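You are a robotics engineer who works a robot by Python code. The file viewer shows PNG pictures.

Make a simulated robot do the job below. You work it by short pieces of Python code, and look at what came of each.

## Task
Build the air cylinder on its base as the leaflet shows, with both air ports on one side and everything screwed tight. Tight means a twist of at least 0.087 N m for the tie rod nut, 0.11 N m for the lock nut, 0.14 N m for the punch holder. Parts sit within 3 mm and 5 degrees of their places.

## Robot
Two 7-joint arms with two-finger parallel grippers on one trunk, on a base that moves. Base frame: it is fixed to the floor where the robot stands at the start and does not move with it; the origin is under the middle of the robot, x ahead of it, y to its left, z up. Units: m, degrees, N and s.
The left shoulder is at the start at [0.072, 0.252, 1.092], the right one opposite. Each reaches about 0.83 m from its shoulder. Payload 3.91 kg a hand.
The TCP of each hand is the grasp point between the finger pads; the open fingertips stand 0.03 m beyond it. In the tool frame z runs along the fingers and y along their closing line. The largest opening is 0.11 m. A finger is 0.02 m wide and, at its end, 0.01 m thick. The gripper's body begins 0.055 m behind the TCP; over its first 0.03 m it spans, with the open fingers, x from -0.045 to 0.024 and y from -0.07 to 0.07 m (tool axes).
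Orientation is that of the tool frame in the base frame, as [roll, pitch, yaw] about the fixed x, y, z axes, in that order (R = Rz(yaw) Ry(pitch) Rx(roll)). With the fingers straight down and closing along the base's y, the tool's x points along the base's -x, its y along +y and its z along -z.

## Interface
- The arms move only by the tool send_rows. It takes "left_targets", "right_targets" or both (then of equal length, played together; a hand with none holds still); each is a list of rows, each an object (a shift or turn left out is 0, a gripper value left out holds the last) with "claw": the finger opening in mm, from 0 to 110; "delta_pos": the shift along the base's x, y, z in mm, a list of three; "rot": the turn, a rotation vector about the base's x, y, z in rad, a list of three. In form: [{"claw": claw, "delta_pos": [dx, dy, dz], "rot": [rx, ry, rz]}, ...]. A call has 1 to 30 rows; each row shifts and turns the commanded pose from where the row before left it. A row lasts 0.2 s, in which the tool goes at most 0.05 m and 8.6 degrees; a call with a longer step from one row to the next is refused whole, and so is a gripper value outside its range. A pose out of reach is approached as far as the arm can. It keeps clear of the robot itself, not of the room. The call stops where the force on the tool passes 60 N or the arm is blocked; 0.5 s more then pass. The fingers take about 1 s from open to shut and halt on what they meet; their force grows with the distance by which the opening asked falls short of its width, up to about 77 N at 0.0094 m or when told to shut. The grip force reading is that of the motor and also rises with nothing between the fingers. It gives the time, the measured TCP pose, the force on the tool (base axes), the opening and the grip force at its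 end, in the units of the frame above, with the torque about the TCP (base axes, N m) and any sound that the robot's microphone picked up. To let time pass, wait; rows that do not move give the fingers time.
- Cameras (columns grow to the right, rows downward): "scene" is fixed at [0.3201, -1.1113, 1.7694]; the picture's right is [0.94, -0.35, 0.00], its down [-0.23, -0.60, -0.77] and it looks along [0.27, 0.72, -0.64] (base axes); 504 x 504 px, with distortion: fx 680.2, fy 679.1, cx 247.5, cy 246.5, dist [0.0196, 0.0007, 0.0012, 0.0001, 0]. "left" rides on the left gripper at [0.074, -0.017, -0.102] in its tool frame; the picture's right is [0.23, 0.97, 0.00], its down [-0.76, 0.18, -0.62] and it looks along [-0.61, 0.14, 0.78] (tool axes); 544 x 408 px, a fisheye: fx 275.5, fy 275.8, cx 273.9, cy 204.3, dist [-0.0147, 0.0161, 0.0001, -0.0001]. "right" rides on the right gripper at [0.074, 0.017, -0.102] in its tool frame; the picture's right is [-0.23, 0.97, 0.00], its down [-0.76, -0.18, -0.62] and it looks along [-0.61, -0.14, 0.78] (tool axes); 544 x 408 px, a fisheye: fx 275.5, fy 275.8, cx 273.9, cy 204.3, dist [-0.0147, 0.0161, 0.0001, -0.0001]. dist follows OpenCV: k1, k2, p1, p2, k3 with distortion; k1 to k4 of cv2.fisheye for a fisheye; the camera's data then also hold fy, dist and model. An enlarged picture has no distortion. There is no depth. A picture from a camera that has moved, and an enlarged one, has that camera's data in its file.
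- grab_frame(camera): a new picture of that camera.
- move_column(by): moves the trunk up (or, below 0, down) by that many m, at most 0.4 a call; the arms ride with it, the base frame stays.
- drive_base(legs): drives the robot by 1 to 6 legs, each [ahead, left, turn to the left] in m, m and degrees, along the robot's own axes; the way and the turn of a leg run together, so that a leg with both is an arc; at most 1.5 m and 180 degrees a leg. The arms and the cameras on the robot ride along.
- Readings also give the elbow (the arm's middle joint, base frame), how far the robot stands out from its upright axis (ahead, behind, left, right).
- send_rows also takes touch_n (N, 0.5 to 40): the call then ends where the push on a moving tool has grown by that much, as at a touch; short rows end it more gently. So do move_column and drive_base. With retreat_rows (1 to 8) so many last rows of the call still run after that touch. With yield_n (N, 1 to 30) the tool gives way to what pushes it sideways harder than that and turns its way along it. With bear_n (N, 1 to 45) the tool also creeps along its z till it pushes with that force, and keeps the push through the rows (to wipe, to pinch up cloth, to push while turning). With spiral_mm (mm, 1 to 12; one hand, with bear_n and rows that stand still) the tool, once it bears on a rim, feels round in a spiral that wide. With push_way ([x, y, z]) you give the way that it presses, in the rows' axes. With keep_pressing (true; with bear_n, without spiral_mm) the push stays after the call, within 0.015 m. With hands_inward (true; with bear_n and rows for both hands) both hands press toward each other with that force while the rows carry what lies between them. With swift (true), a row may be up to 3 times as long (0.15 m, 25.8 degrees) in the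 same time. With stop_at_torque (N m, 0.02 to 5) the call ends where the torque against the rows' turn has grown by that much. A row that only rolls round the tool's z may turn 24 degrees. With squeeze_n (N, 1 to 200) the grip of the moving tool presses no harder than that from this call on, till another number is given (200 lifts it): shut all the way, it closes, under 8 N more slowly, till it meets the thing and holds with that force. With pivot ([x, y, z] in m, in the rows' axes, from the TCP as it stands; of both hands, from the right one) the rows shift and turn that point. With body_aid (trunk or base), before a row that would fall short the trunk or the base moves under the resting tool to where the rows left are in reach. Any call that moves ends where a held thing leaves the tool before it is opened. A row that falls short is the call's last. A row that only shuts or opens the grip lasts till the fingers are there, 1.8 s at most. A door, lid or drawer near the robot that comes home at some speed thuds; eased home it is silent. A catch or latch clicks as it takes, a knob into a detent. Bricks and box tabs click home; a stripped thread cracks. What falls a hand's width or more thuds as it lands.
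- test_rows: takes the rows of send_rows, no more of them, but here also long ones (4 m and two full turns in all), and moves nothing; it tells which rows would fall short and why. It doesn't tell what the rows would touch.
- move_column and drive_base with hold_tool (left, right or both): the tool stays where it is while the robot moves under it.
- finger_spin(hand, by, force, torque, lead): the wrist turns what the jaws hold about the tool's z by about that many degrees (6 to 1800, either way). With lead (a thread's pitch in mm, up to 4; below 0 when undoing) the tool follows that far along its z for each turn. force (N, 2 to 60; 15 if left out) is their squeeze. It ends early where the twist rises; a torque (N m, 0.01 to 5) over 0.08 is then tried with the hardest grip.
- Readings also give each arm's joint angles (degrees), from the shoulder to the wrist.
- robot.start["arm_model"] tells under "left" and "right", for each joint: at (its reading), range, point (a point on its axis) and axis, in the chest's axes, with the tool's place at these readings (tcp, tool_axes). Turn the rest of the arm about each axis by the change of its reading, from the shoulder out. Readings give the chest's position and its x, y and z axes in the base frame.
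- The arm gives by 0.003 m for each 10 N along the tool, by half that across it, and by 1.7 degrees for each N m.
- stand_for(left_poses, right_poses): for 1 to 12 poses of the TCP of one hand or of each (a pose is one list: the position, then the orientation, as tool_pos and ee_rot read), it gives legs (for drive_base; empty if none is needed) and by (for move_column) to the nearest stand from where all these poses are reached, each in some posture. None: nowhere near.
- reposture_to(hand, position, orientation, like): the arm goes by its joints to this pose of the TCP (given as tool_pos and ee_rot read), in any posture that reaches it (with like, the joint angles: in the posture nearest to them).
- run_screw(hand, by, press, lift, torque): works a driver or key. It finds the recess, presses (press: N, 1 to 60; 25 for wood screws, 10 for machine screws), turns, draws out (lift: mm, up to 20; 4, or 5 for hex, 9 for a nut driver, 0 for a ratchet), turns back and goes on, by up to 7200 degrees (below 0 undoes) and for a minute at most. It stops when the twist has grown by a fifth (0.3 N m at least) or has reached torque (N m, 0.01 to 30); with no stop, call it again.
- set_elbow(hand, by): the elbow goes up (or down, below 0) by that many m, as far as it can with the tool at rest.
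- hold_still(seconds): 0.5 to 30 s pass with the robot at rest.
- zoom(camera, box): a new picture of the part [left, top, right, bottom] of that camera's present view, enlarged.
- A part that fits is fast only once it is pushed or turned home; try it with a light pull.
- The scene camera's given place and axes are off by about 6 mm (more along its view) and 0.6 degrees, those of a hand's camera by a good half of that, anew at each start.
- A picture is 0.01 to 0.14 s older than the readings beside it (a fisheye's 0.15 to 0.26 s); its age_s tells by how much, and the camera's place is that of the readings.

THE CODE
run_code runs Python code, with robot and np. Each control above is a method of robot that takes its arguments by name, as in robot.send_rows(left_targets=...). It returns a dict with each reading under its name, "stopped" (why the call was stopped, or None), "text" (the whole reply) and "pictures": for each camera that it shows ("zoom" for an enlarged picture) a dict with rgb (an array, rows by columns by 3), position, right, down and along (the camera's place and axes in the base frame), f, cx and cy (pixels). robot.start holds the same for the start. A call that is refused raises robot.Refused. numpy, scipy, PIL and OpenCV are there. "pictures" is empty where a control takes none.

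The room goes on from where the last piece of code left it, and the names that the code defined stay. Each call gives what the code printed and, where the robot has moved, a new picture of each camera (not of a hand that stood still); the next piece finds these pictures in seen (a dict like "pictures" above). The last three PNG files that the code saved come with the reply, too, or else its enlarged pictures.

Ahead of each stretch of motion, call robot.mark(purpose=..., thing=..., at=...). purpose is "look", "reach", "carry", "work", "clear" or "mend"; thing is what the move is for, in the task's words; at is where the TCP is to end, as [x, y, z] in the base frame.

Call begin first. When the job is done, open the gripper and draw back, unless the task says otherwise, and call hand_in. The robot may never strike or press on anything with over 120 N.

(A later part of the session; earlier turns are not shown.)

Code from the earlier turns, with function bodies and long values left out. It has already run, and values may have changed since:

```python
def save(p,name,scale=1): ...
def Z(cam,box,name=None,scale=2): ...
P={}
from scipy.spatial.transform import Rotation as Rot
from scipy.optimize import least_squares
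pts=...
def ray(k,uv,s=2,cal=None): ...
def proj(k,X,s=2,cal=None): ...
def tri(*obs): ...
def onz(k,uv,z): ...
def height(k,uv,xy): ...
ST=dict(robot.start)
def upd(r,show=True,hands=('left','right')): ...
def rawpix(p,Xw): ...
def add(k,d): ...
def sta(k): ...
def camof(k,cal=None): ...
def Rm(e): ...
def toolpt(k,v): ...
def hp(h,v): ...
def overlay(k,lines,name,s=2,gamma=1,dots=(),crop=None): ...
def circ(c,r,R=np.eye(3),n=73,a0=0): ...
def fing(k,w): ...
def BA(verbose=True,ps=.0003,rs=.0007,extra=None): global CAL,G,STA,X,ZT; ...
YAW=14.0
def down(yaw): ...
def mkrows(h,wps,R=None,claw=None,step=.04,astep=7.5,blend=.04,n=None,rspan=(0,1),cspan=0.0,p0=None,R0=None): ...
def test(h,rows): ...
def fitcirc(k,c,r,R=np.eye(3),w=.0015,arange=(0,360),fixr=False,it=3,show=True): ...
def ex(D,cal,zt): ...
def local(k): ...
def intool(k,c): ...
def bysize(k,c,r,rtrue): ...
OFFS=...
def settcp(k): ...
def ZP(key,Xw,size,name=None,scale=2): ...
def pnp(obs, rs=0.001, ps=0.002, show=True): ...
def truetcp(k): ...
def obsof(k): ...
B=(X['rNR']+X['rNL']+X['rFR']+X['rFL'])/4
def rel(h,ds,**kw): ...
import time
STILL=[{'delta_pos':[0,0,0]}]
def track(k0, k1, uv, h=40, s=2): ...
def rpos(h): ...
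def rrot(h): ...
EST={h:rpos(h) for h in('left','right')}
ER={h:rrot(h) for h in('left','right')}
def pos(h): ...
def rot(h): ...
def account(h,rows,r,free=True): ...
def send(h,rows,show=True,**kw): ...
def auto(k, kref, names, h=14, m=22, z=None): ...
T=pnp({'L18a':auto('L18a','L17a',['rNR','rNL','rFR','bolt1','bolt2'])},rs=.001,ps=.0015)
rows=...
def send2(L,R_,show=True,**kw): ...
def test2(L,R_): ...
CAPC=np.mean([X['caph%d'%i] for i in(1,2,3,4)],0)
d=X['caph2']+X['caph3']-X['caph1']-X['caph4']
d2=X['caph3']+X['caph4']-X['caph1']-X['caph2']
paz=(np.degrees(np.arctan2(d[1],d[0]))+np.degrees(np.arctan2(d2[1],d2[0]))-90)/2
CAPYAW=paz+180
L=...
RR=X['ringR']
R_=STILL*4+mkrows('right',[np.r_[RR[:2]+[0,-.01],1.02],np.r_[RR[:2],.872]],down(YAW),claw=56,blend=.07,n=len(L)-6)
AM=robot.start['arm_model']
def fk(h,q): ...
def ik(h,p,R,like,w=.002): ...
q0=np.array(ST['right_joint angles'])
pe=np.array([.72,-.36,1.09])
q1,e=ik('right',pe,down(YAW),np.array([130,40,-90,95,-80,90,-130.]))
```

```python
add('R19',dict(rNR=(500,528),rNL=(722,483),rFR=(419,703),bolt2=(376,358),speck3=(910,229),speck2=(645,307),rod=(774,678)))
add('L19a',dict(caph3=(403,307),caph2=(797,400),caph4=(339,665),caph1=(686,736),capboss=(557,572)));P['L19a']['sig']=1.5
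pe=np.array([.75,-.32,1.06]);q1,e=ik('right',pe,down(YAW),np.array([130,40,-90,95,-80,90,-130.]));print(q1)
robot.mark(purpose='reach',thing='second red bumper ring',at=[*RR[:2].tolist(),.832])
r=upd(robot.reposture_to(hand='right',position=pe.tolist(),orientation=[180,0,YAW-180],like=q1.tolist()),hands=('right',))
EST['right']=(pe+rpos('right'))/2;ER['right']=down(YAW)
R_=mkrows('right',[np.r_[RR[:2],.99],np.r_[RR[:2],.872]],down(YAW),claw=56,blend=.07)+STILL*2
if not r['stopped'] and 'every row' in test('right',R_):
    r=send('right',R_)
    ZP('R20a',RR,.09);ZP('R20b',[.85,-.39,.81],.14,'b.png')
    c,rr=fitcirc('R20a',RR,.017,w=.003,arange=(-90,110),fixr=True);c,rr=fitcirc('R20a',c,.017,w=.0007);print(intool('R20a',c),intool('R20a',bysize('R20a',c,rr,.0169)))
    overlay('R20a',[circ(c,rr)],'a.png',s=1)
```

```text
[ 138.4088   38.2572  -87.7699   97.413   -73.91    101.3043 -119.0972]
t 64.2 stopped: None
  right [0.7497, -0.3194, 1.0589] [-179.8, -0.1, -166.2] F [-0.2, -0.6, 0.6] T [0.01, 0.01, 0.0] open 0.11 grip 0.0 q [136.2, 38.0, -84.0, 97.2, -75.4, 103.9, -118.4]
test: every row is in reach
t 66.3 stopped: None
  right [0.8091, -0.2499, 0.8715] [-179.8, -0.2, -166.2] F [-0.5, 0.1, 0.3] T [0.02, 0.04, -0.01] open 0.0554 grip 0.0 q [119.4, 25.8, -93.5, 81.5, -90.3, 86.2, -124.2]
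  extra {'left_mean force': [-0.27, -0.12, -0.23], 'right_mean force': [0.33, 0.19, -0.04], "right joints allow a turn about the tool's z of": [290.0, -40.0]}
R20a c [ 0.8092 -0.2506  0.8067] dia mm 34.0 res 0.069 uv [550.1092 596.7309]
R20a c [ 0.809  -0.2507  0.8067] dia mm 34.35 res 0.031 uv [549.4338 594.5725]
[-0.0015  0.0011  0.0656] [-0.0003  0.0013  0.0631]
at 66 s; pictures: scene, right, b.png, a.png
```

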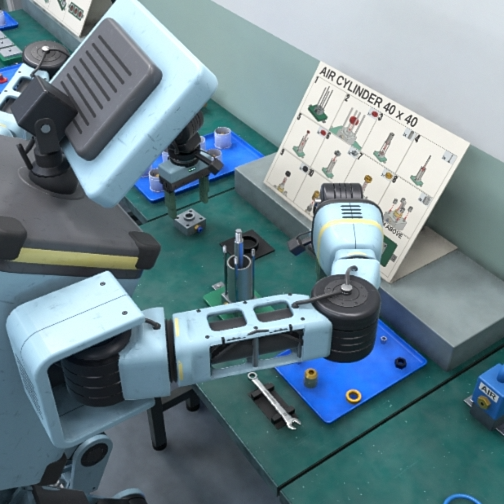

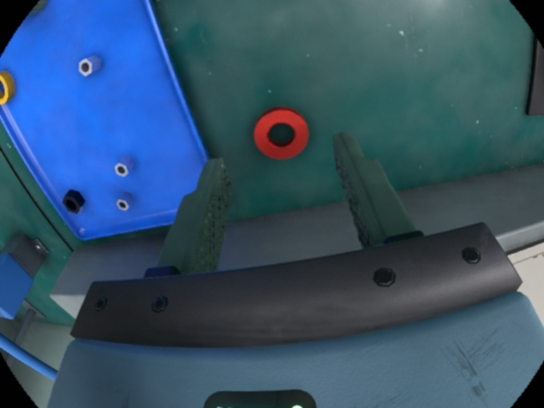

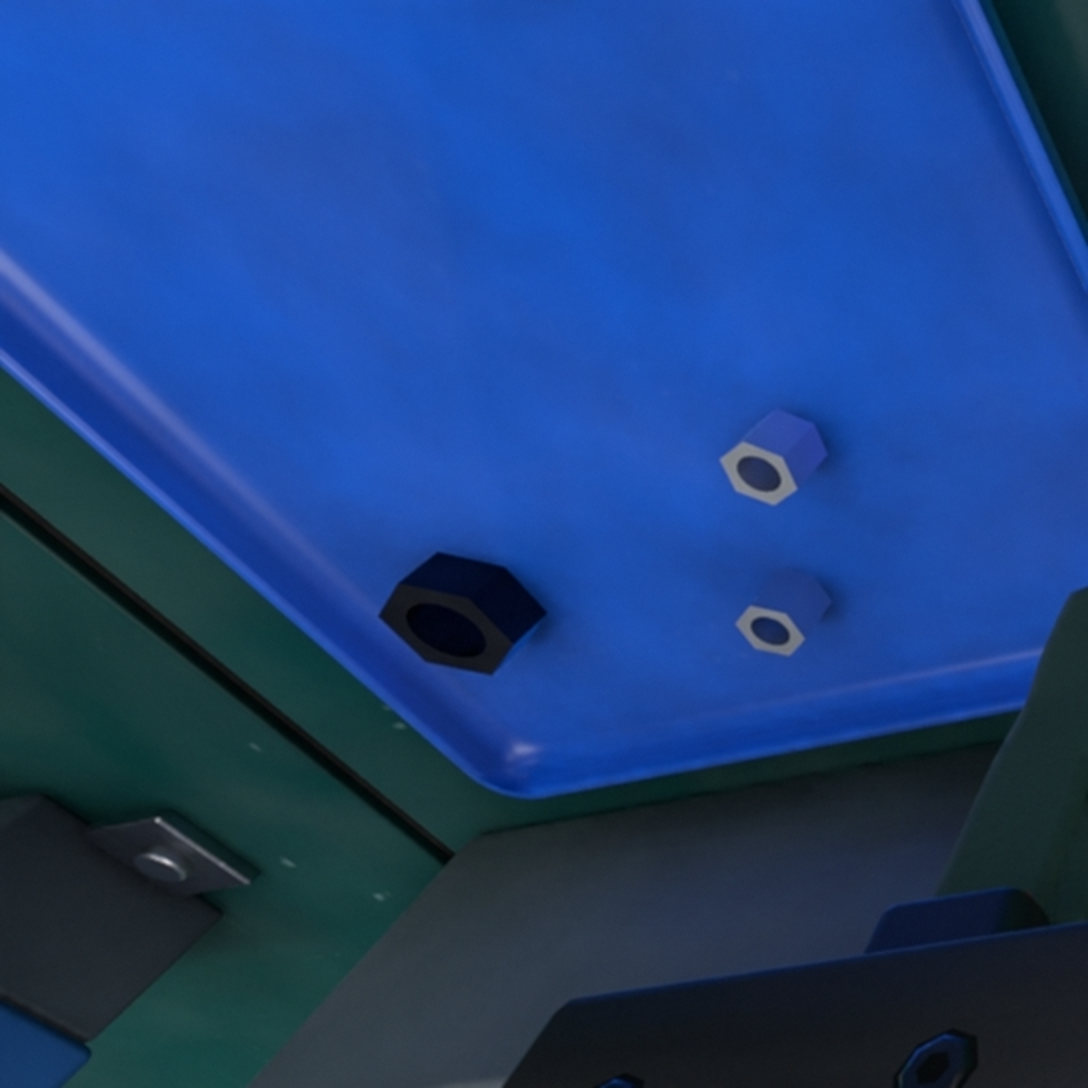

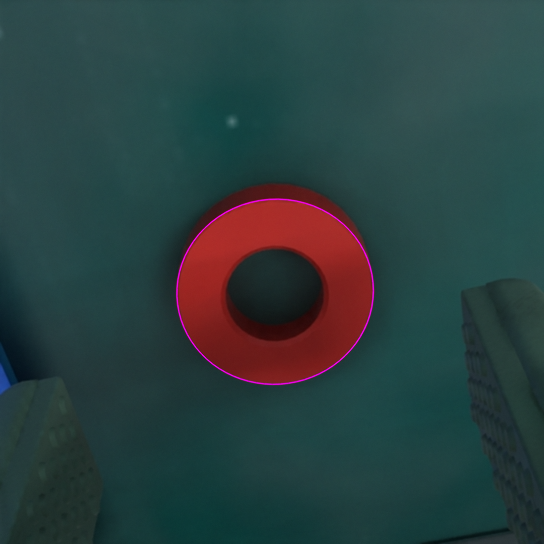

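```python
add('R20a',dict(ringR=tuple(proj('R20a',c))));P['R20a']['sig']=1.5
add('R20b',dict(n3=(759,473),n4=(770,630),lock=(445,631)))
ZP('R20c',[.73,-.40,.81],.14,'c.png');ZP('S20',B+[0,0,.02],.12,'b.png')
d=Rm(P['R20a']['rot'])@np.array([-.0006,.0012,.0637]);EST['right']=RR-d
rows=mkrows('right',[np.r_[RR[:2],.86],RR+[0,0,.025]],step=.02)+[{'claw':0.}]+STILL
r=send('right',rows,squeeze_n=20)
ZP('R21a',hp('right',[0,0,.025]),.08)
c,rr=fitcirc('R21a',toolpt('R21a',[0,0,.025]),.017,w=.002,arange=(-90,110),fixr=True);c,rr=fitcirc('R21a',c,.017,w=.0007);print(intool('R21a',c),intool('R21a',bysize('R21a',c,rr,.0169)))
overlay('R21a',[circ(c,rr)]+fing('R21a',r['right_opening']+.0016),'a.png',s=1)
```

```text
t 69.0 stopped: None
  right [0.8081, -0.2478, 0.8325] [-179.8, -0.1, -166.1] F [0.9, -0.3, 0.0] T [0.03, -0.03, 0.0] open 0.0334 grip 12.7 q [115.9, 24.8, -94.8, 80.1, -92.9, 82.9, -124.4]
  extra {'left_mean force': [-0.18, 0.02, -0.15], 'right_mean force': [-0.03, -0.13, 0.09], "right joints allow a turn about the tool's z of": [300.0, -40.0]}
R21a c [ 0.8062 -0.2483  0.8088] dia mm 34.0 res 0.058 uv [566.1696 548.8369]
R21a c [ 0.8062 -0.2483  0.8088] dia mm 33.9 res 0.044 uv [566.2684 549.3928]
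[ 0.     -0.0002  0.025 ] [ 0.0002 -0.0001  0.0246]
at 69 s; pictures: scene, right, c.png, b.png, a.png
```

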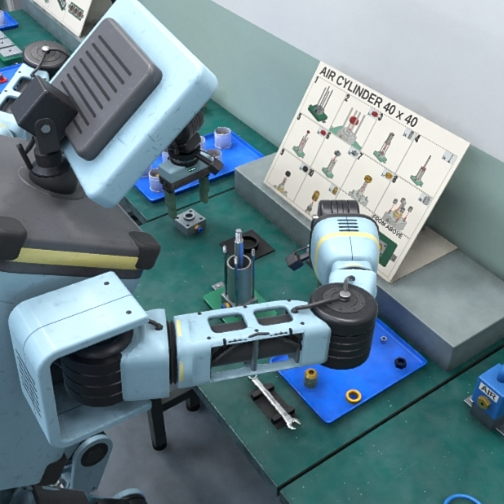

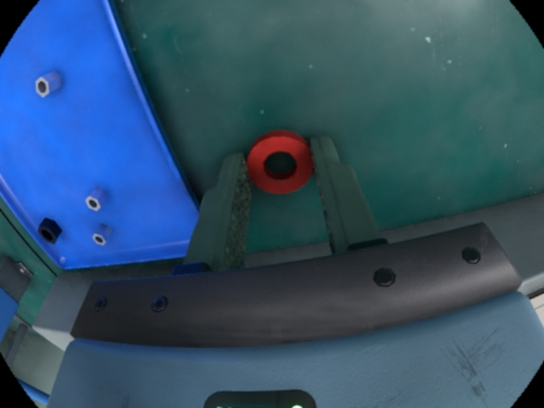

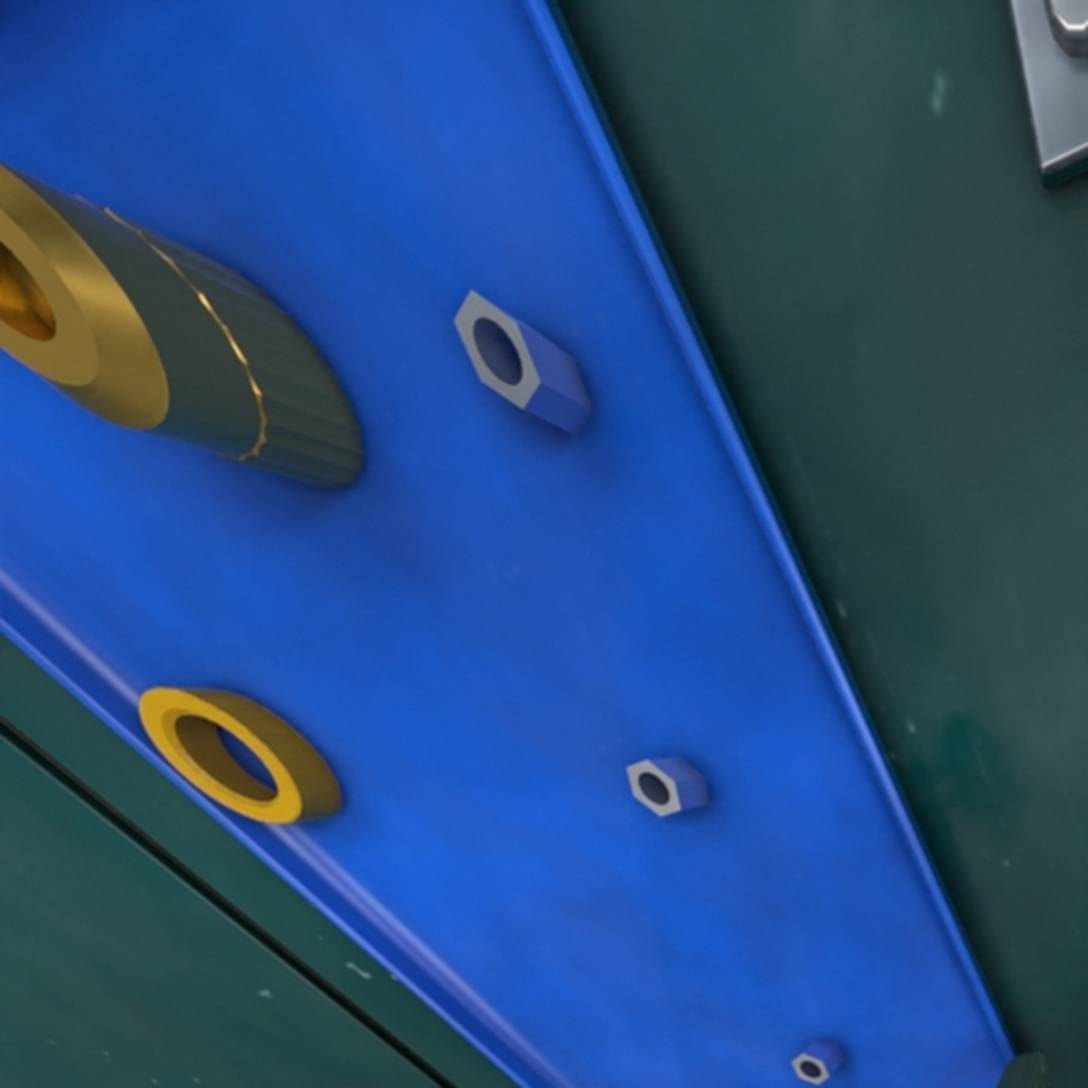

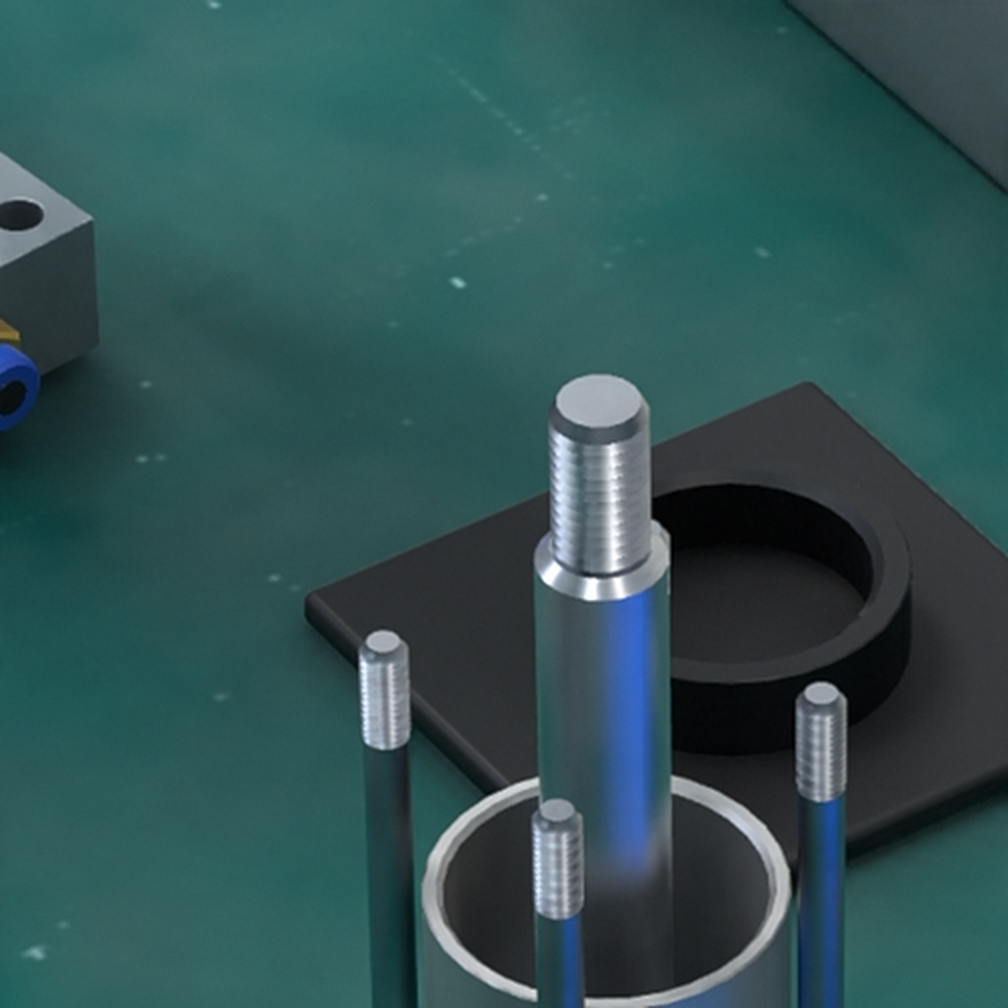

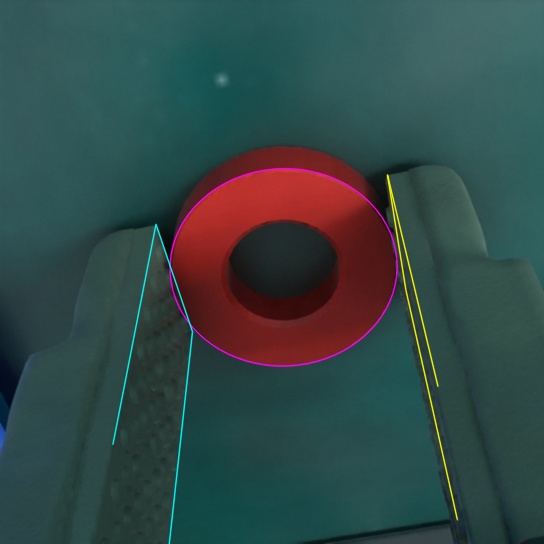

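```python
add('R20c',dict(n1=(498,351),n2=(653,789),yellow=(222,757)));P['R20c']['sig']=1.5
add('S20',dict(rod=(599,401),rNL=(383,641),rNR=(557,810),rFR=(821,693)));P['S20']['sig']=1.5
pnp({'R19':obsof('R19')},rs=.002);ROD=tri(*pts['rod']);print(ROD,ROD[0]-B);ROD=ROD[0]
tgt=ROD+[0,0,.033+.006]
rows=mkrows('right',[pos('right')+[-.02,0,.2],tgt+[.02,-.005,.035],tgt+[0,0,.015],tgt],down(YAW),blend=.07,step=.04)+STILL*2
if 'every row' in test('right',rows):
    robot.mark(purpose='carry',thing='second red bumper ring',at=[*ROD[:2].tolist(),.959])
    r=send('right',rows);print(tgt)
    ZP('R22a',B+[0,0,.0],.13);ZP('S22',ROD,.14)
    for k,n in(('R22a','a.png'),('S22','b.png')): overlay(k,[circ(ROD,.005)],n,dots=[X[a] for a in['rNR','rNL','rFR','rFL','bolt1','bolt2']],gamma=.8,s=2 if k[0]=='R' else 1)
```

```text
pnp [-1.3338 -0.7594  0.3237 -0.4724 -0.2034  1.3172] res [-0.9  0.7  0.1 -0.1  0.6 -0.1  0.   0.9 -0.  -0.8  0.1 -0.4]
(array([ 0.6355, -0.1932,  1.0017]), [0.1, 0.1]) [-0.0008 -0.0029  0.0429]
test: every row is in reach
t 71.8 stopped: None
  right [0.636, -0.1924, 1.0443] [-179.8, -0.1, -166.2] F [0.2, -0.3, -0.3] T [-0.01, -0.01, -0.01] open 0.0334 grip 12.9 q [136.6, 19.7, -83.6, 104.3, -72.0, 97.6, -93.4]
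  extra {'left_mean force': [0.22, -0.09, 0.33], 'right_mean force': [-0.01, -0.26, 0.24], "right joints allow a turn about the tool's z of": [280.0, -80.0]}
[ 0.6355 -0.1932  1.0407]
at 72 s; pictures: scene, right, a.png, b.png
```

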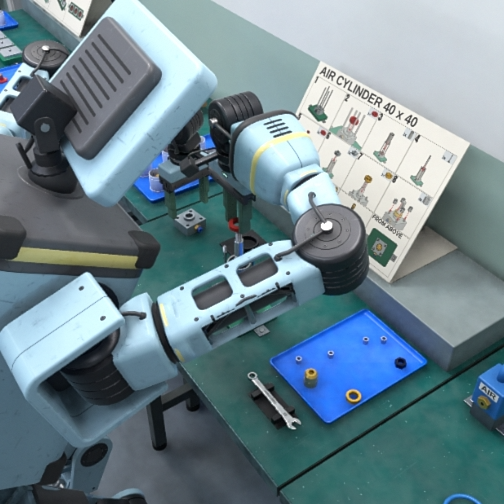

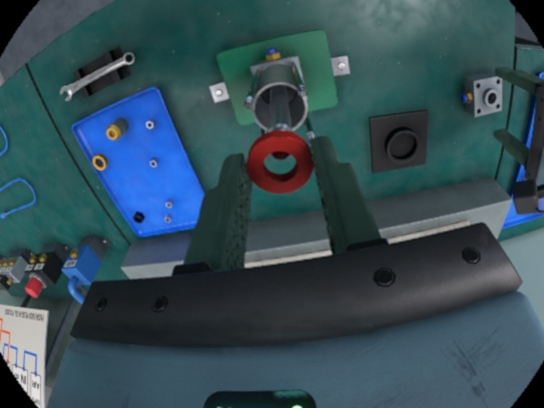

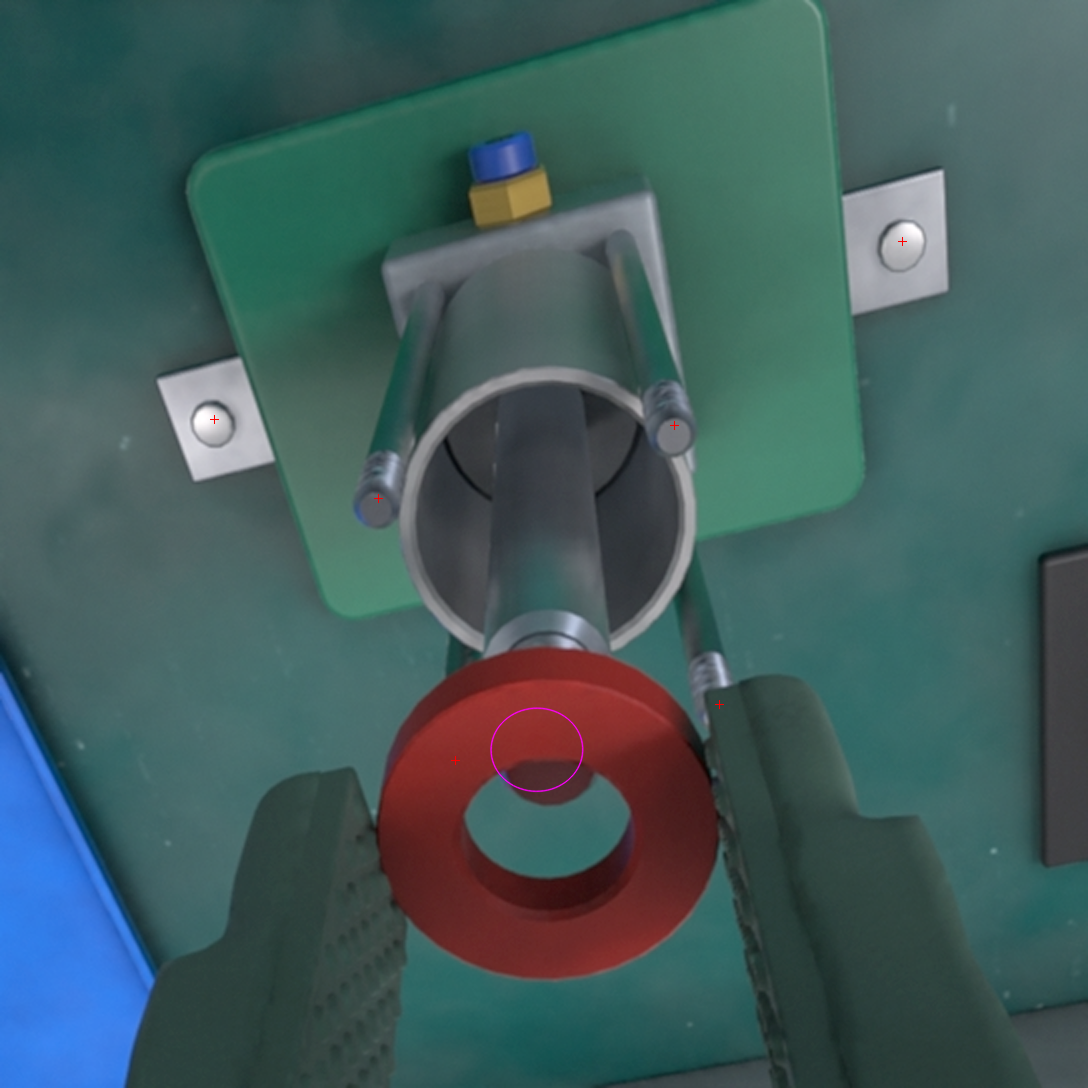

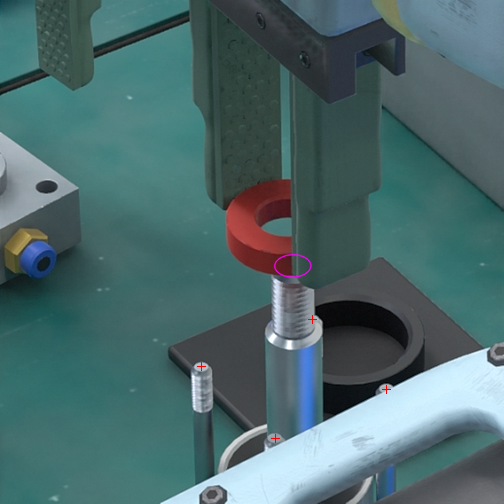

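```python
add('R22a',dict(rNR=(375,509),rNL=(673,437),bolt1=(212,425),bolt2=(902,246),speck10=(125,443),rod=(551,763)))
CT={c_:np.mean(OFFS[c_],0) for c_ in 'LR'};print(CT,{c_:np.std(OFFS[c_],0) for c_ in 'LR'})
for k in P:
    if k[0] in 'LR' and 'tcp' in P[k]: settcp(k)
import io,contextlib
t0=time.time()
def ex(D,cal,zt):
    return [(np.linalg.norm(D['rNR']-D['rFL'])/2**.5-.038)/.0001,(np.linalg.norm(D['rNL']-D['rFR'])/2**.5-.038)/.0001]
BA(extra=ex,ps=.0008,rs=.001);print(time.time()-t0)
B=(X['rNR']+X['rNL']+X['rFR']+X['rFL'])/4;ROD=X['rod'];T=truetcp('R22a');print('B',B,'rod-B',ROD-B,'T',T)
c,rr=fitcirc('R22a',T-[0,0,.0248],.0169,w=.0008);print('ring-rod',c-ROD)
c3,_=fitcirc('S22',c,.017,w=.0008,arange=(75,250),fixr=True);print(tri(('R22a',proj('R22a',c)),('S22',proj('S22',c3))))
```

```text
{'L': array([ 0.0747, -0.0187, -0.1016]), 'R': array([ 0.0743,  0.0169, -0.0999])} {'L': array([0.0008, 0.001 , 0.0007]), 'R': array([0.0005, 0.001 , 0.0005])}
cost 103.62644205472793 zt 0.800410180966679 0.001181527032440782 G [0.0096 0.056  0.03  ]
[[ 5.236  -7.5189 -1.3166 -1.4013  2.2066  2.1082]
 [-3.9288  3.9893 -1.5769 -0.2413  3.5696 -0.0604]
 [-2.8693 -4.2428 -1.0075 -2.3286  0.3366  6.4135]]
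[[0.7364 0.9778 0.9771 1.3618 1.1724 1.5505]
 [0.9645 0.95   0.9919 0.2049 0.4849 1.0763]
 [0.9379 0.9333 0.9313 0.1963 0.4756 1.0729]]
L0 [-0.3392 -0.2095  0.0158 -0.2662 -0.0079 -0.2635]
L1 [ 1.2921 -0.5042  0.3959 -1.7432  0.7294  1.8598]
L12 [ 0.0511 -0.1895 -0.0643  0.0479 -0.8693 -0.1775]
L13 [-0.3086 -0.1119  0.2955 -0.2351 -0.6937  0.9251]
L16 [ 0.4044  0.165  -0.1713 -0.3193 -0.3267  0.3531]
L19 [-0.071  -0.1862 -0.1732 -0.9891  0.4084  0.0649]
L2 [ 0.2066 -0.23   -0.125  -1.2458 -0.7194 -0.5616]
L4 [-1.0464  0.7183 -1.0294  1.4327  2.2872 -1.737 ]
L5 [-0.5182  0.3236  0.6132  0.8275  2.0444 -3.542 ]
L7 [0.0177 0.0561 0.156  0.1627 0.1562 0.6338]
R0 [ 0.0226 -0.1223 -0.1292  0.0256 -0.2335 -0.8722]
R1 [ 0.381   0.6428  0.7889 -0.3918  0.159   0.534 ]
R12 [-0.2211 -0.5875 -0.2012 -0.2097  0.2437  0.0033]
R16 [ 0.1434 -0.3769 -0.3844 -0.3651  0.5411  0.2425]
R19 [-0.2107 -0.2575  0.1584 -0.2518  0.0121  0.3322]
R20 [-0.1688  0.1587  0.2087  1.306  -1.6519  0.0589]
R22 [ 0.2469  0.2322  0.0803  0.0606 -1.6007 -0.3125]
capboss [0.6182 0.0981 0.8359] []
caph1 [0.5936 0.1088 0.8284] []
caph2 [0.6075 0.0735 0.8284] []
caph3 [0.6429 0.0874 0.8284] []
caph4 [0.6289 0.1228 0.8284] []
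ringL [0.6969 0.1279 0.8081] []
stand1 [0.6629 0.0154 0.8042] []
stand2 [ 0.7698 -0.0488  0.8048] []
boss [ 0.6366 -0.1913  0.8443] [('R0a', 2.1)]
bolt1 [ 0.6551 -0.2659  0.8068] []
bolt2 [ 0.6177 -0.1167  0.8067] [('L0b', 2.4)]
punch [ 0.6899 -0.4149  0.8347] []
yellow [ 0.746  -0.472   0.8132] []
n1 [ 0.6897 -0.3633  0.8154] []
n2 [ 0.7505 -0.3717  0.8154] []
wb1 [ 0.578  -0.3966  0.8012] []
rNR [ 0.6228 -0.2143  0.9601] []
rNL [ 0.6136 -0.1774  0.9601] []
rFR [ 0.6596 -0.2051  0.9601] []
ptop [ 0.7159 -0.0177  0.9611] []
n3 [ 0.827  -0.3636  0.8154] []
n4 [ 0.8593 -0.3738  0.8154] []
lock [ 0.8613 -0.4334  0.8143] []
ringR [ 0.8077 -0.2502  0.8081] []
rFL [ 0.6504 -0.1682  0.9601] []
rod [ 0.6363 -0.1922  1.0015] []
4.379433631896973
B [ 0.6366 -0.1912  0.9601] rod-B [-0.0003 -0.001   0.0414] T [ 0.6352 -0.1925  1.0446]
R22a c [ 0.6351 -0.1929  1.0198] dia mm 33.87 res 0.045 uv [547.0134 840.1983]
ring-rod [-0.0012 -0.0007  0.0183]
S22 c [ 0.6349 -0.1931  1.0198] dia mm 34.0 res 0.059 uv [575.2062 432.024 ]
(array([ 0.635 , -0.1929,  1.0197]), [0.1, 0.1])
at 72 s; pictures: none, as the robot has not moved
```

```python
EST['right']=T.copy()
rows=rel('right',[[.0013,.0009,-.005],[.0015,.0013,.9605-T[2]]],step=.005,blend=.002)+STILL*2
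r=send('right',rows,touch_n=3.5)
ZP('R23a',hp('right',[0,0,.02]),.11,'a.png')
```

```text
t 76.2 stopped: None
  right [0.6366, -0.1911, 0.9585] [179.8, 0.2, -166.1] F [-0.4, -0.5, 0.1] T [-0.02, 0.0, 0.04] open 0.0334 grip 12.3 q [129.1, 20.6, -89.8, 109.0, -81.3, 90.2, -91.6]
  extra {'left_mean force': [-0.12, -0.04, -0.21], 'right_mean force': [0.41, -0.5, 0.56], "right joints allow a turn about the tool's z of": [280.0, -80.0]}
at 76 s; pictures: scene, right, a.png
```

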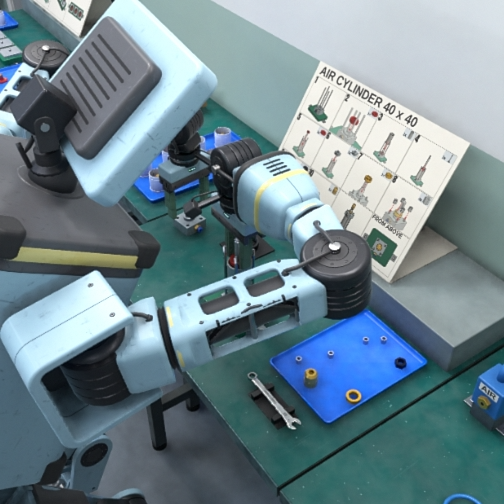

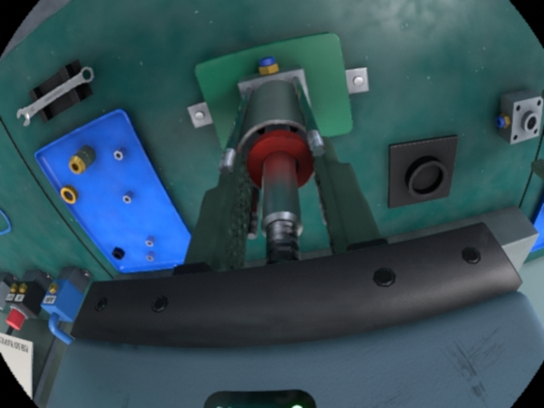

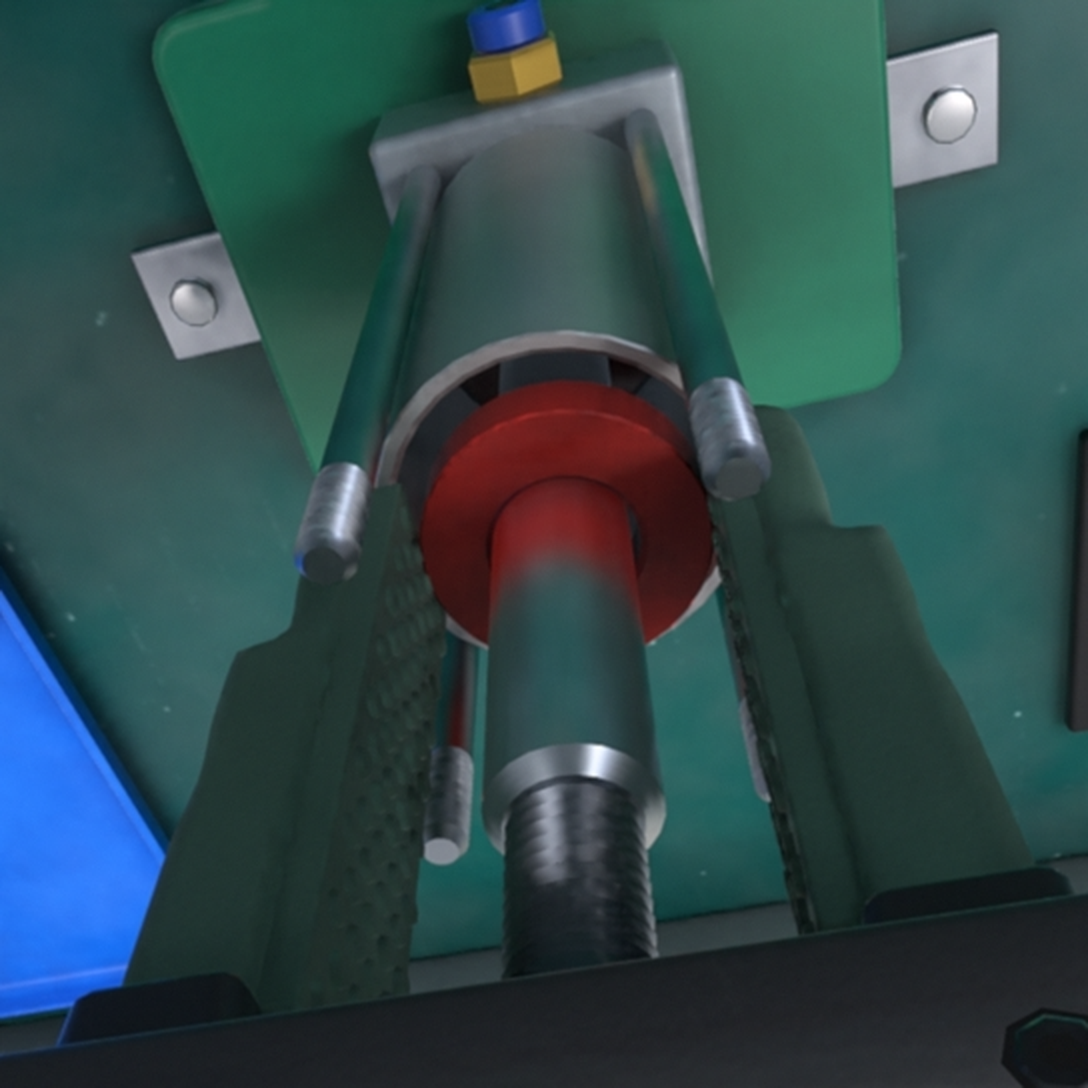

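```python
add('R23a',dict(rNR=(325,566),rNL=(738,478),rFR=(442,851),bolt1=(192,304),bolt2=(950,116)))
CAPC=np.mean([X['caph%d'%i] for i in(1,2,3,4)],0)
robot.mark(purpose='clear',thing='second red bumper ring',at=[.637,-.191,1.07])
r=send('right',[{'claw':48.}],show=False)
ZP('L24a',CAPC,.1);P['L24a']['sig']=1.5
T=pnp({'L24a':auto('L24a','L19a',['caph1','caph2','caph3','caph4'])});print(T-CAPC,ST['left_ee_rot'],rot('left').as_euler('xyz',degrees=True))
EST['left']=T.copy()
L=mkrows('left',[np.r_[CAPC[:2],.87],CAPC+[0,0,.0105]],down(CAPYAW),step=.012)
R_=rel('right',[[0,0,.115]],step=.025)+STILL*2
robot.mark(purpose='reach',thing='end cap',at=(CAPC+[0,0,.0105]).tolist())
r=send2(L,R_)
ZP('R25a',[B[0],B[1],.90],.07);overlay('R25a',[circ([B[0],B[1],.8695],.017)],'a.png',gamma=.6,s=1)
ZP('L25a',CAPC,.1);P['L25a']['sig']=1.5
T=pnp({'L25a':auto('L25a','L19a',['caph1','caph2','caph3','caph4'])});print(T-CAPC)
overlay('L25a',[],'b.png',s=1,dots=[X['caph%d'%i] for i in(1,2,3,4)])
```

```text
pnp [ 0.0541  0.0346 -0.179  -1.074  -0.1705  0.0076] res [ 0.8 -0.8 -0.1  0.2 -0.3  0.1 -0.3  0.3]
[-0.0003  0.0002  0.0558] [180.0, -0.3, -68.6] [179.8799  -0.0899 -68.5002]
t 78.7 stopped: None
  left [0.6199, 0.0985, 0.841] [180.0, -0.3, -68.6] F [0.0, -0.7, 0.8] T [-0.01, 0.01, 0.01] open 0.0786 grip 0.0 q [131.2, 49.7, -114.8, 110.7, -88.9, 72.0, -23.1]
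  right [0.6364, -0.1903, 1.074] [179.8, 0.2, -166.1] F [-0.1, 0.1, 0.2] T [0.0, 0.0, 0.0] open 0.0482 grip 0.0 q [139.0, 19.1, -81.8, 101.6, -69.6, 99.8, -94.5]
  extra {'left_mean force': [0.12, -0.01, -0.27], 'right_mean force': [0.3, 0.3, -0.03], "left joints allow a turn about the tool's z of": [150.0, -190.0], "right joints allow a turn about the tool's z of": [280.0, -80.0]}
pnp [-0.0488 -0.1644  0.0762 -1.8255 -0.6227 -0.8598] res [-0.7  0.3  0.  -0.4  0.6 -0.2 -0.1  0.4]
[-0.0004  0.0001  0.0123]
at 79 s; pictures: scene, right, left, a.png, b.png
```

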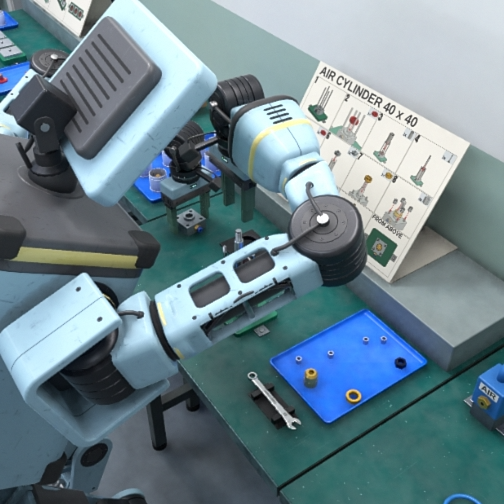

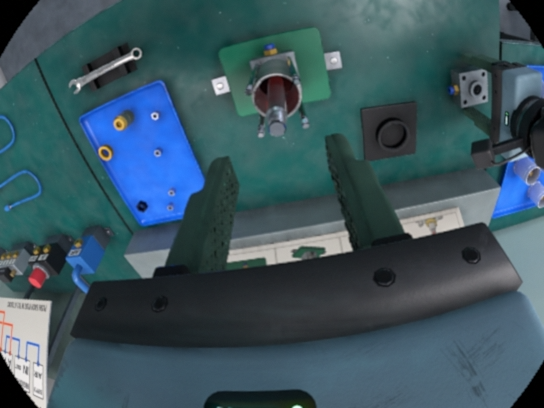

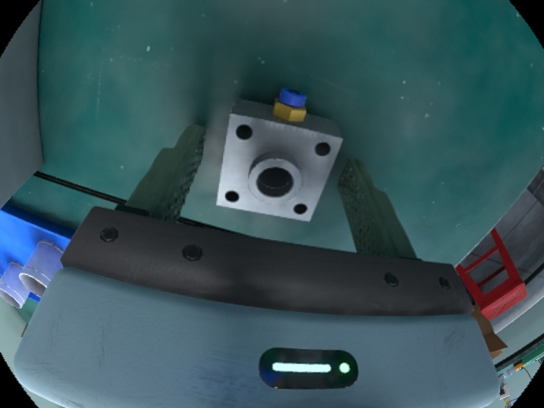

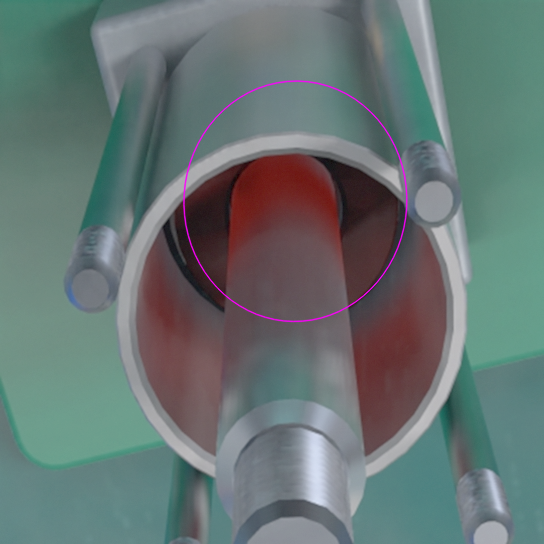

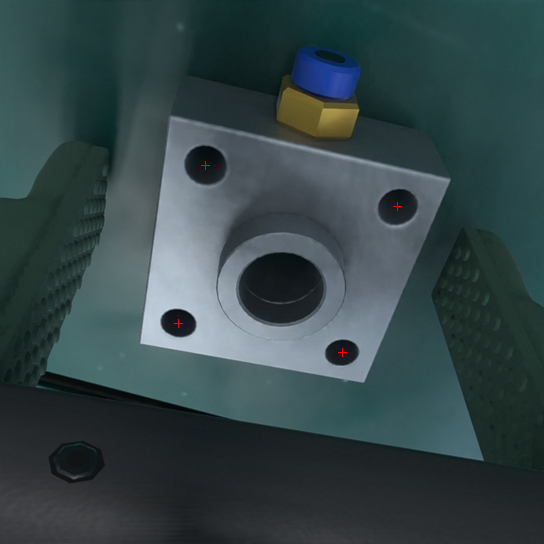

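```python
ZP('R25b',[B[0],B[1],.95],.13)
o=auto('R25b','R22a',['rNR','rNL','bolt1','bolt2','speck10']);T=pnp({'R25b':o});print(T)
overlay('R25b',[],'b.png',dots=[X[a] for a in['rNR','rNL','rFR','rFL','bolt1','bolt2','rod']])
overlay('R25a',[circ([B[0],B[1],.8695],.017)[8:14],circ([B[0],B[1],.8695],.017)[60:66]],'a.png',gamma=.45,s=2,crop=(200,200,1000,1000))
```

```text
pnp [-0.16    0.5157 -0.4608  0.6569 -0.7409 -0.5488] res [ 0.3  0.3 -0.5 -0.5  0.   0.4  0.2 -0.4 -0.   0.3]
[ 0.6366 -0.191   1.0746]
at 79 s; pictures: b.png, a.png
```

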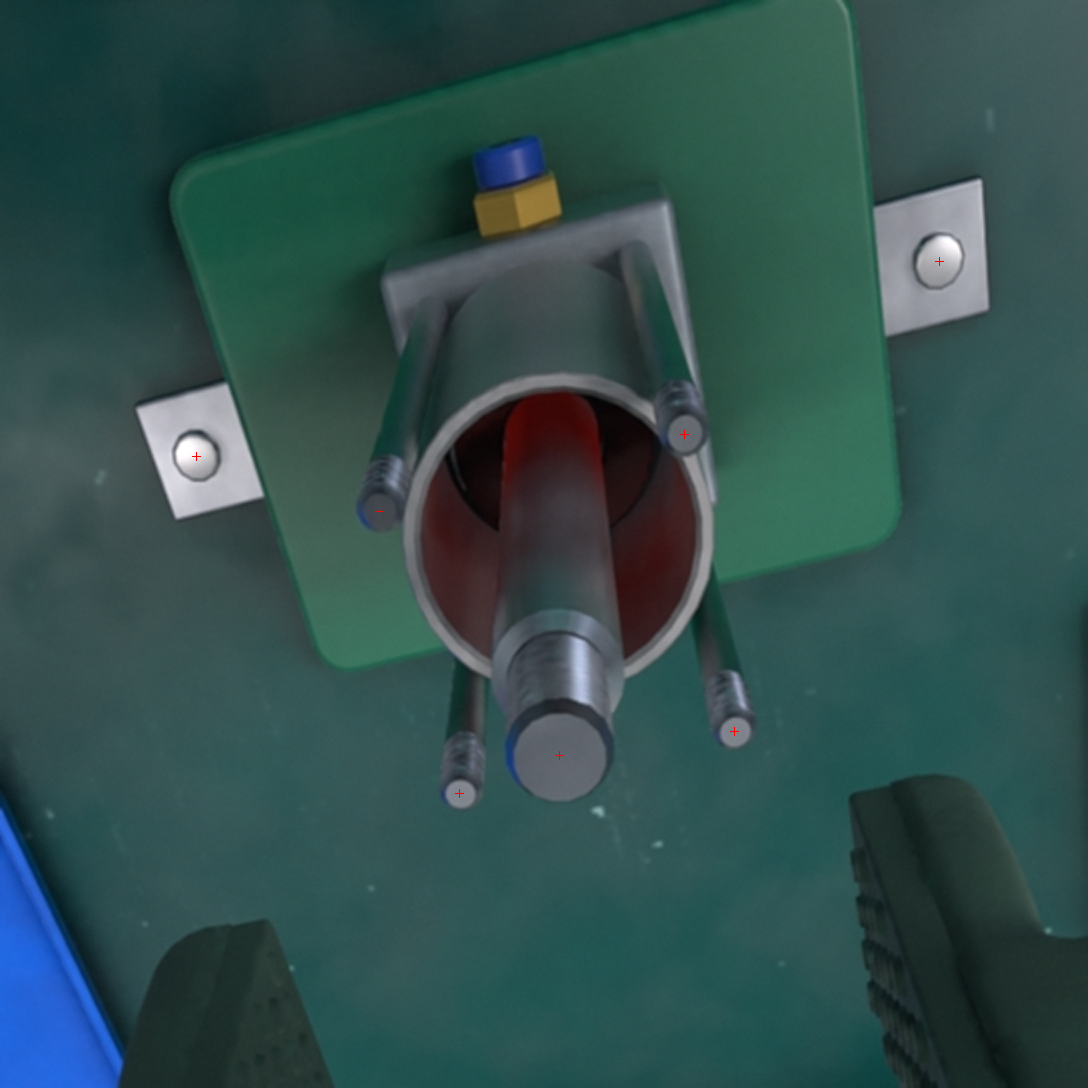

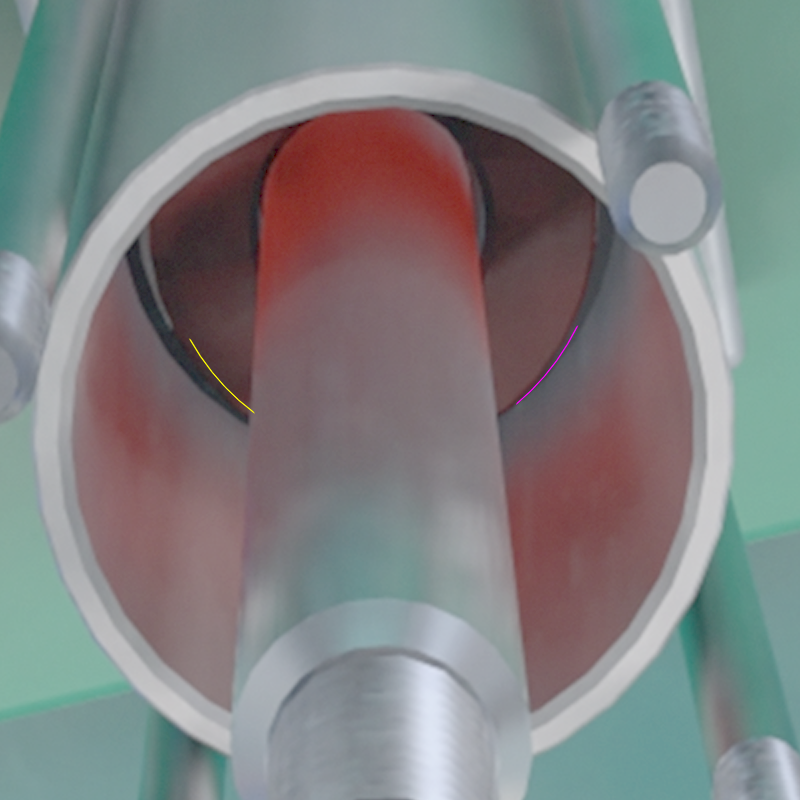

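```python
EST['right']=T.copy();EST['left']=truetcp('L25a')
YR=X['yellow']
R_=mkrows('right',[np.r_[YR[:2]+[-.01,.03],1.04],np.r_[YR[:2],.95],np.r_[YR[:2],.875]],down(YAW-90),claw=46,blend=.08,step=.04,rspan=(.08,.95),astep=8.3)+STILL*2
L=[{'claw':0.}]
if 'every row' in test2(L,R_):
    r=send('left',L,squeeze_n=40)
    robot.mark(purpose='reach',thing='yellow wiper ring',at=[*YR[:2].tolist(),.837])
    r=send('right',R_)
    ZP('L26a',CAPC,.1);P['L26a']['sig']=1.5
    hs=[fitcirc('L26a',X['caph%d'%i],.0037,w=.002)[0] for i in(1,2,3,4)]
    overlay('L26a',[circ(h_,.0037) for h_ in hs],'a.png',s=1)
    ZP('R26a',YR,.1,'b.png',1)
```

```text
17 test: every row is in reach
t 80.3 stopped: None
  left [0.6198, 0.0982, 0.8411] [180.0, -0.3, -68.6] F [-0.1, 0.6, -0.7] T [-0.01, 0.01, 0.05] open 0.0536 grip 35.0 q [131.2, 49.6, -114.8, 110.8, -89.0, 72.0, -23.0]
  extra {'left_mean force': [0.15, 0.25, 0.27], 'right_mean force': [-0.19, -0.13, 0.03], "left joints allow a turn about the tool's z of": [150.0, -190.0]}
t 83.8 stopped: None
  right [0.7485, -0.4751, 0.8736] [180.0, 0.1, 104.5] F [-0.8, 0.0, 0.8] T [0.01, 0.03, 0.0] open 0.0449 grip 0.1 q [123.3, 64.9, -98.7, 112.5, -91.2, 84.0, -43.1]
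  extra {'left_mean force': [0.21, -0.23, 0.0], 'right_mean force': [-0.03, 0.0, 0.25], "right joints allow a turn about the tool's z of": [210.0, -130.0]}
L26a c [0.5915 0.108  0.8284] dia mm 7.71 res 0.027 uv [687.9899 702.655 ]
L26a c [0.6052 0.0728 0.8284] dia mm 7.67 res 0.034 uv [800.5801 411.1754]
L26a c [0.6405 0.0867 0.8284] dia mm 7.82 res 0.035 uv [416.2787 328.0204]
L26a c [0.6267 0.1219 0.8284] dia mm 7.82 res 0.029 uv [360.6836 643.4872]
at 84 s; pictures: scene, right, left, a.png, b.png
```

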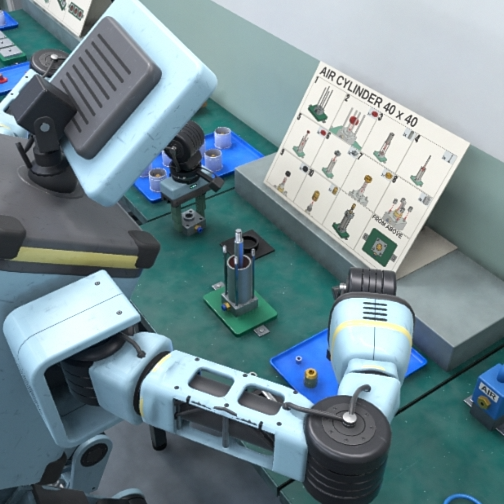

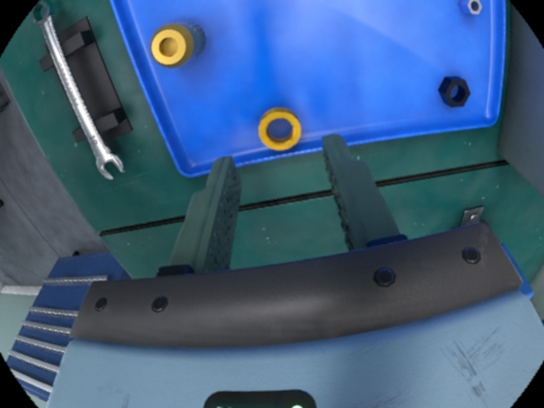

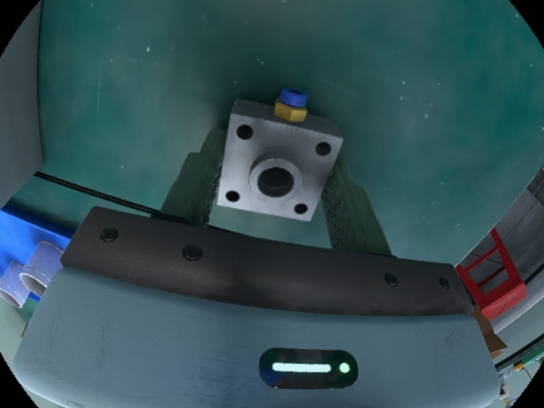

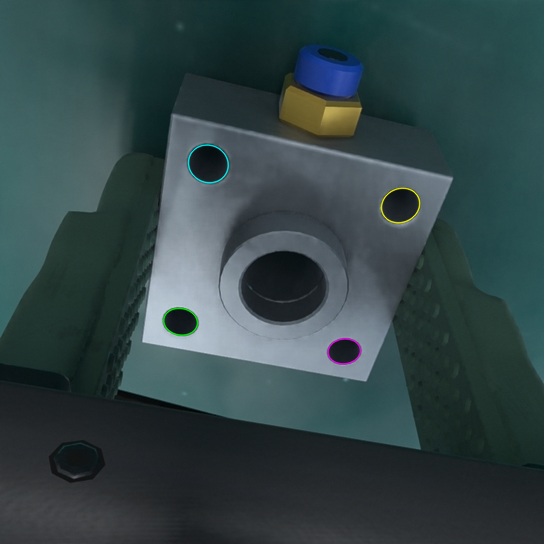

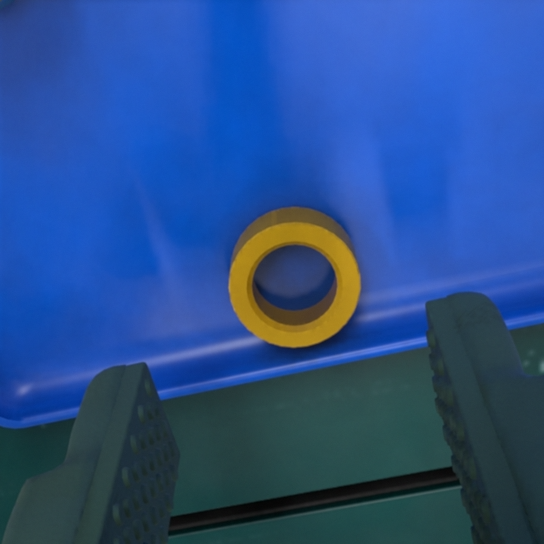

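```python
hs=np.array(hs);sc=.038/np.mean([np.linalg.norm(hs[i]-hs[(i+1)%4]) for i in range(4)]);o_,_=camof('L26a');hs=o_+(hs-o_)*sc
HT=np.array([intool('L26a',h_) for h_ in hs]);print(sc,HT,HT.mean(0))
cap_t=HT.mean(0)
tgt=np.r_[(ROD[:2]+B[:2])/2,ROD[2]+.009+.028]-down(YAW).apply(cap_t)
rows=mkrows('left',[pos('left')+[0,0,.2],tgt+[0,.04,.035],tgt+[0,0,.015],tgt],down(YAW),blend=.07,step=.04,rspan=(.08,.9),astep=8.)+STILL*2
if 'every row' in test('left',rows):
    robot.mark(purpose='carry',thing='end cap',at=[*B[:2].tolist(),.963])
    r=send('left',rows);print(tgt)
    ZP('L27a',B+[0,0,.0],.16);ZP('S27',ROD-[0,0,.005],.14)
    overlay('L27a',[circ(toolpt('L27a',h_),.0038) for h_ in HT],'a.png',dots=[X[a] for a in['rNR','rNL','bolt1','bolt2']],gamma=.8)
    overlay('S27',[circ(toolpt('L27a',h_),.0038) for h_ in HT],'b.png',dots=[X[a] for a in['rNR','rNL','rFR']],gamma=.8)
```

```text
1.0055203188842678 [[-0.0189  0.019   0.0128]
 [ 0.019   0.019   0.013 ]
 [ 0.019  -0.019   0.013 ]
 [-0.019  -0.019   0.0128]] [0.     0.     0.0129]
test: every row is in reach
t 87.7 stopped: None
  left [0.637, -0.1918, 1.0511] [-179.9, 0.3, -165.7] F [-0.9, 0.0, -1.4] T [0.0, 0.0, 0.04] open 0.0536 grip 34.9 q [144.2, 8.2, -91.2, 94.3, -66.5, 90.2, -93.8]
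  extra {'left_mean force': [-0.12, -0.08, -1.92], 'right_mean force': [0.08, 0.24, 0.17], "left joints allow a turn about the tool's z of": [80.0, -280.0]}
[ 0.6365 -0.1917  1.0514]
at 88 s; pictures: scene, left, a.png, b.png
```

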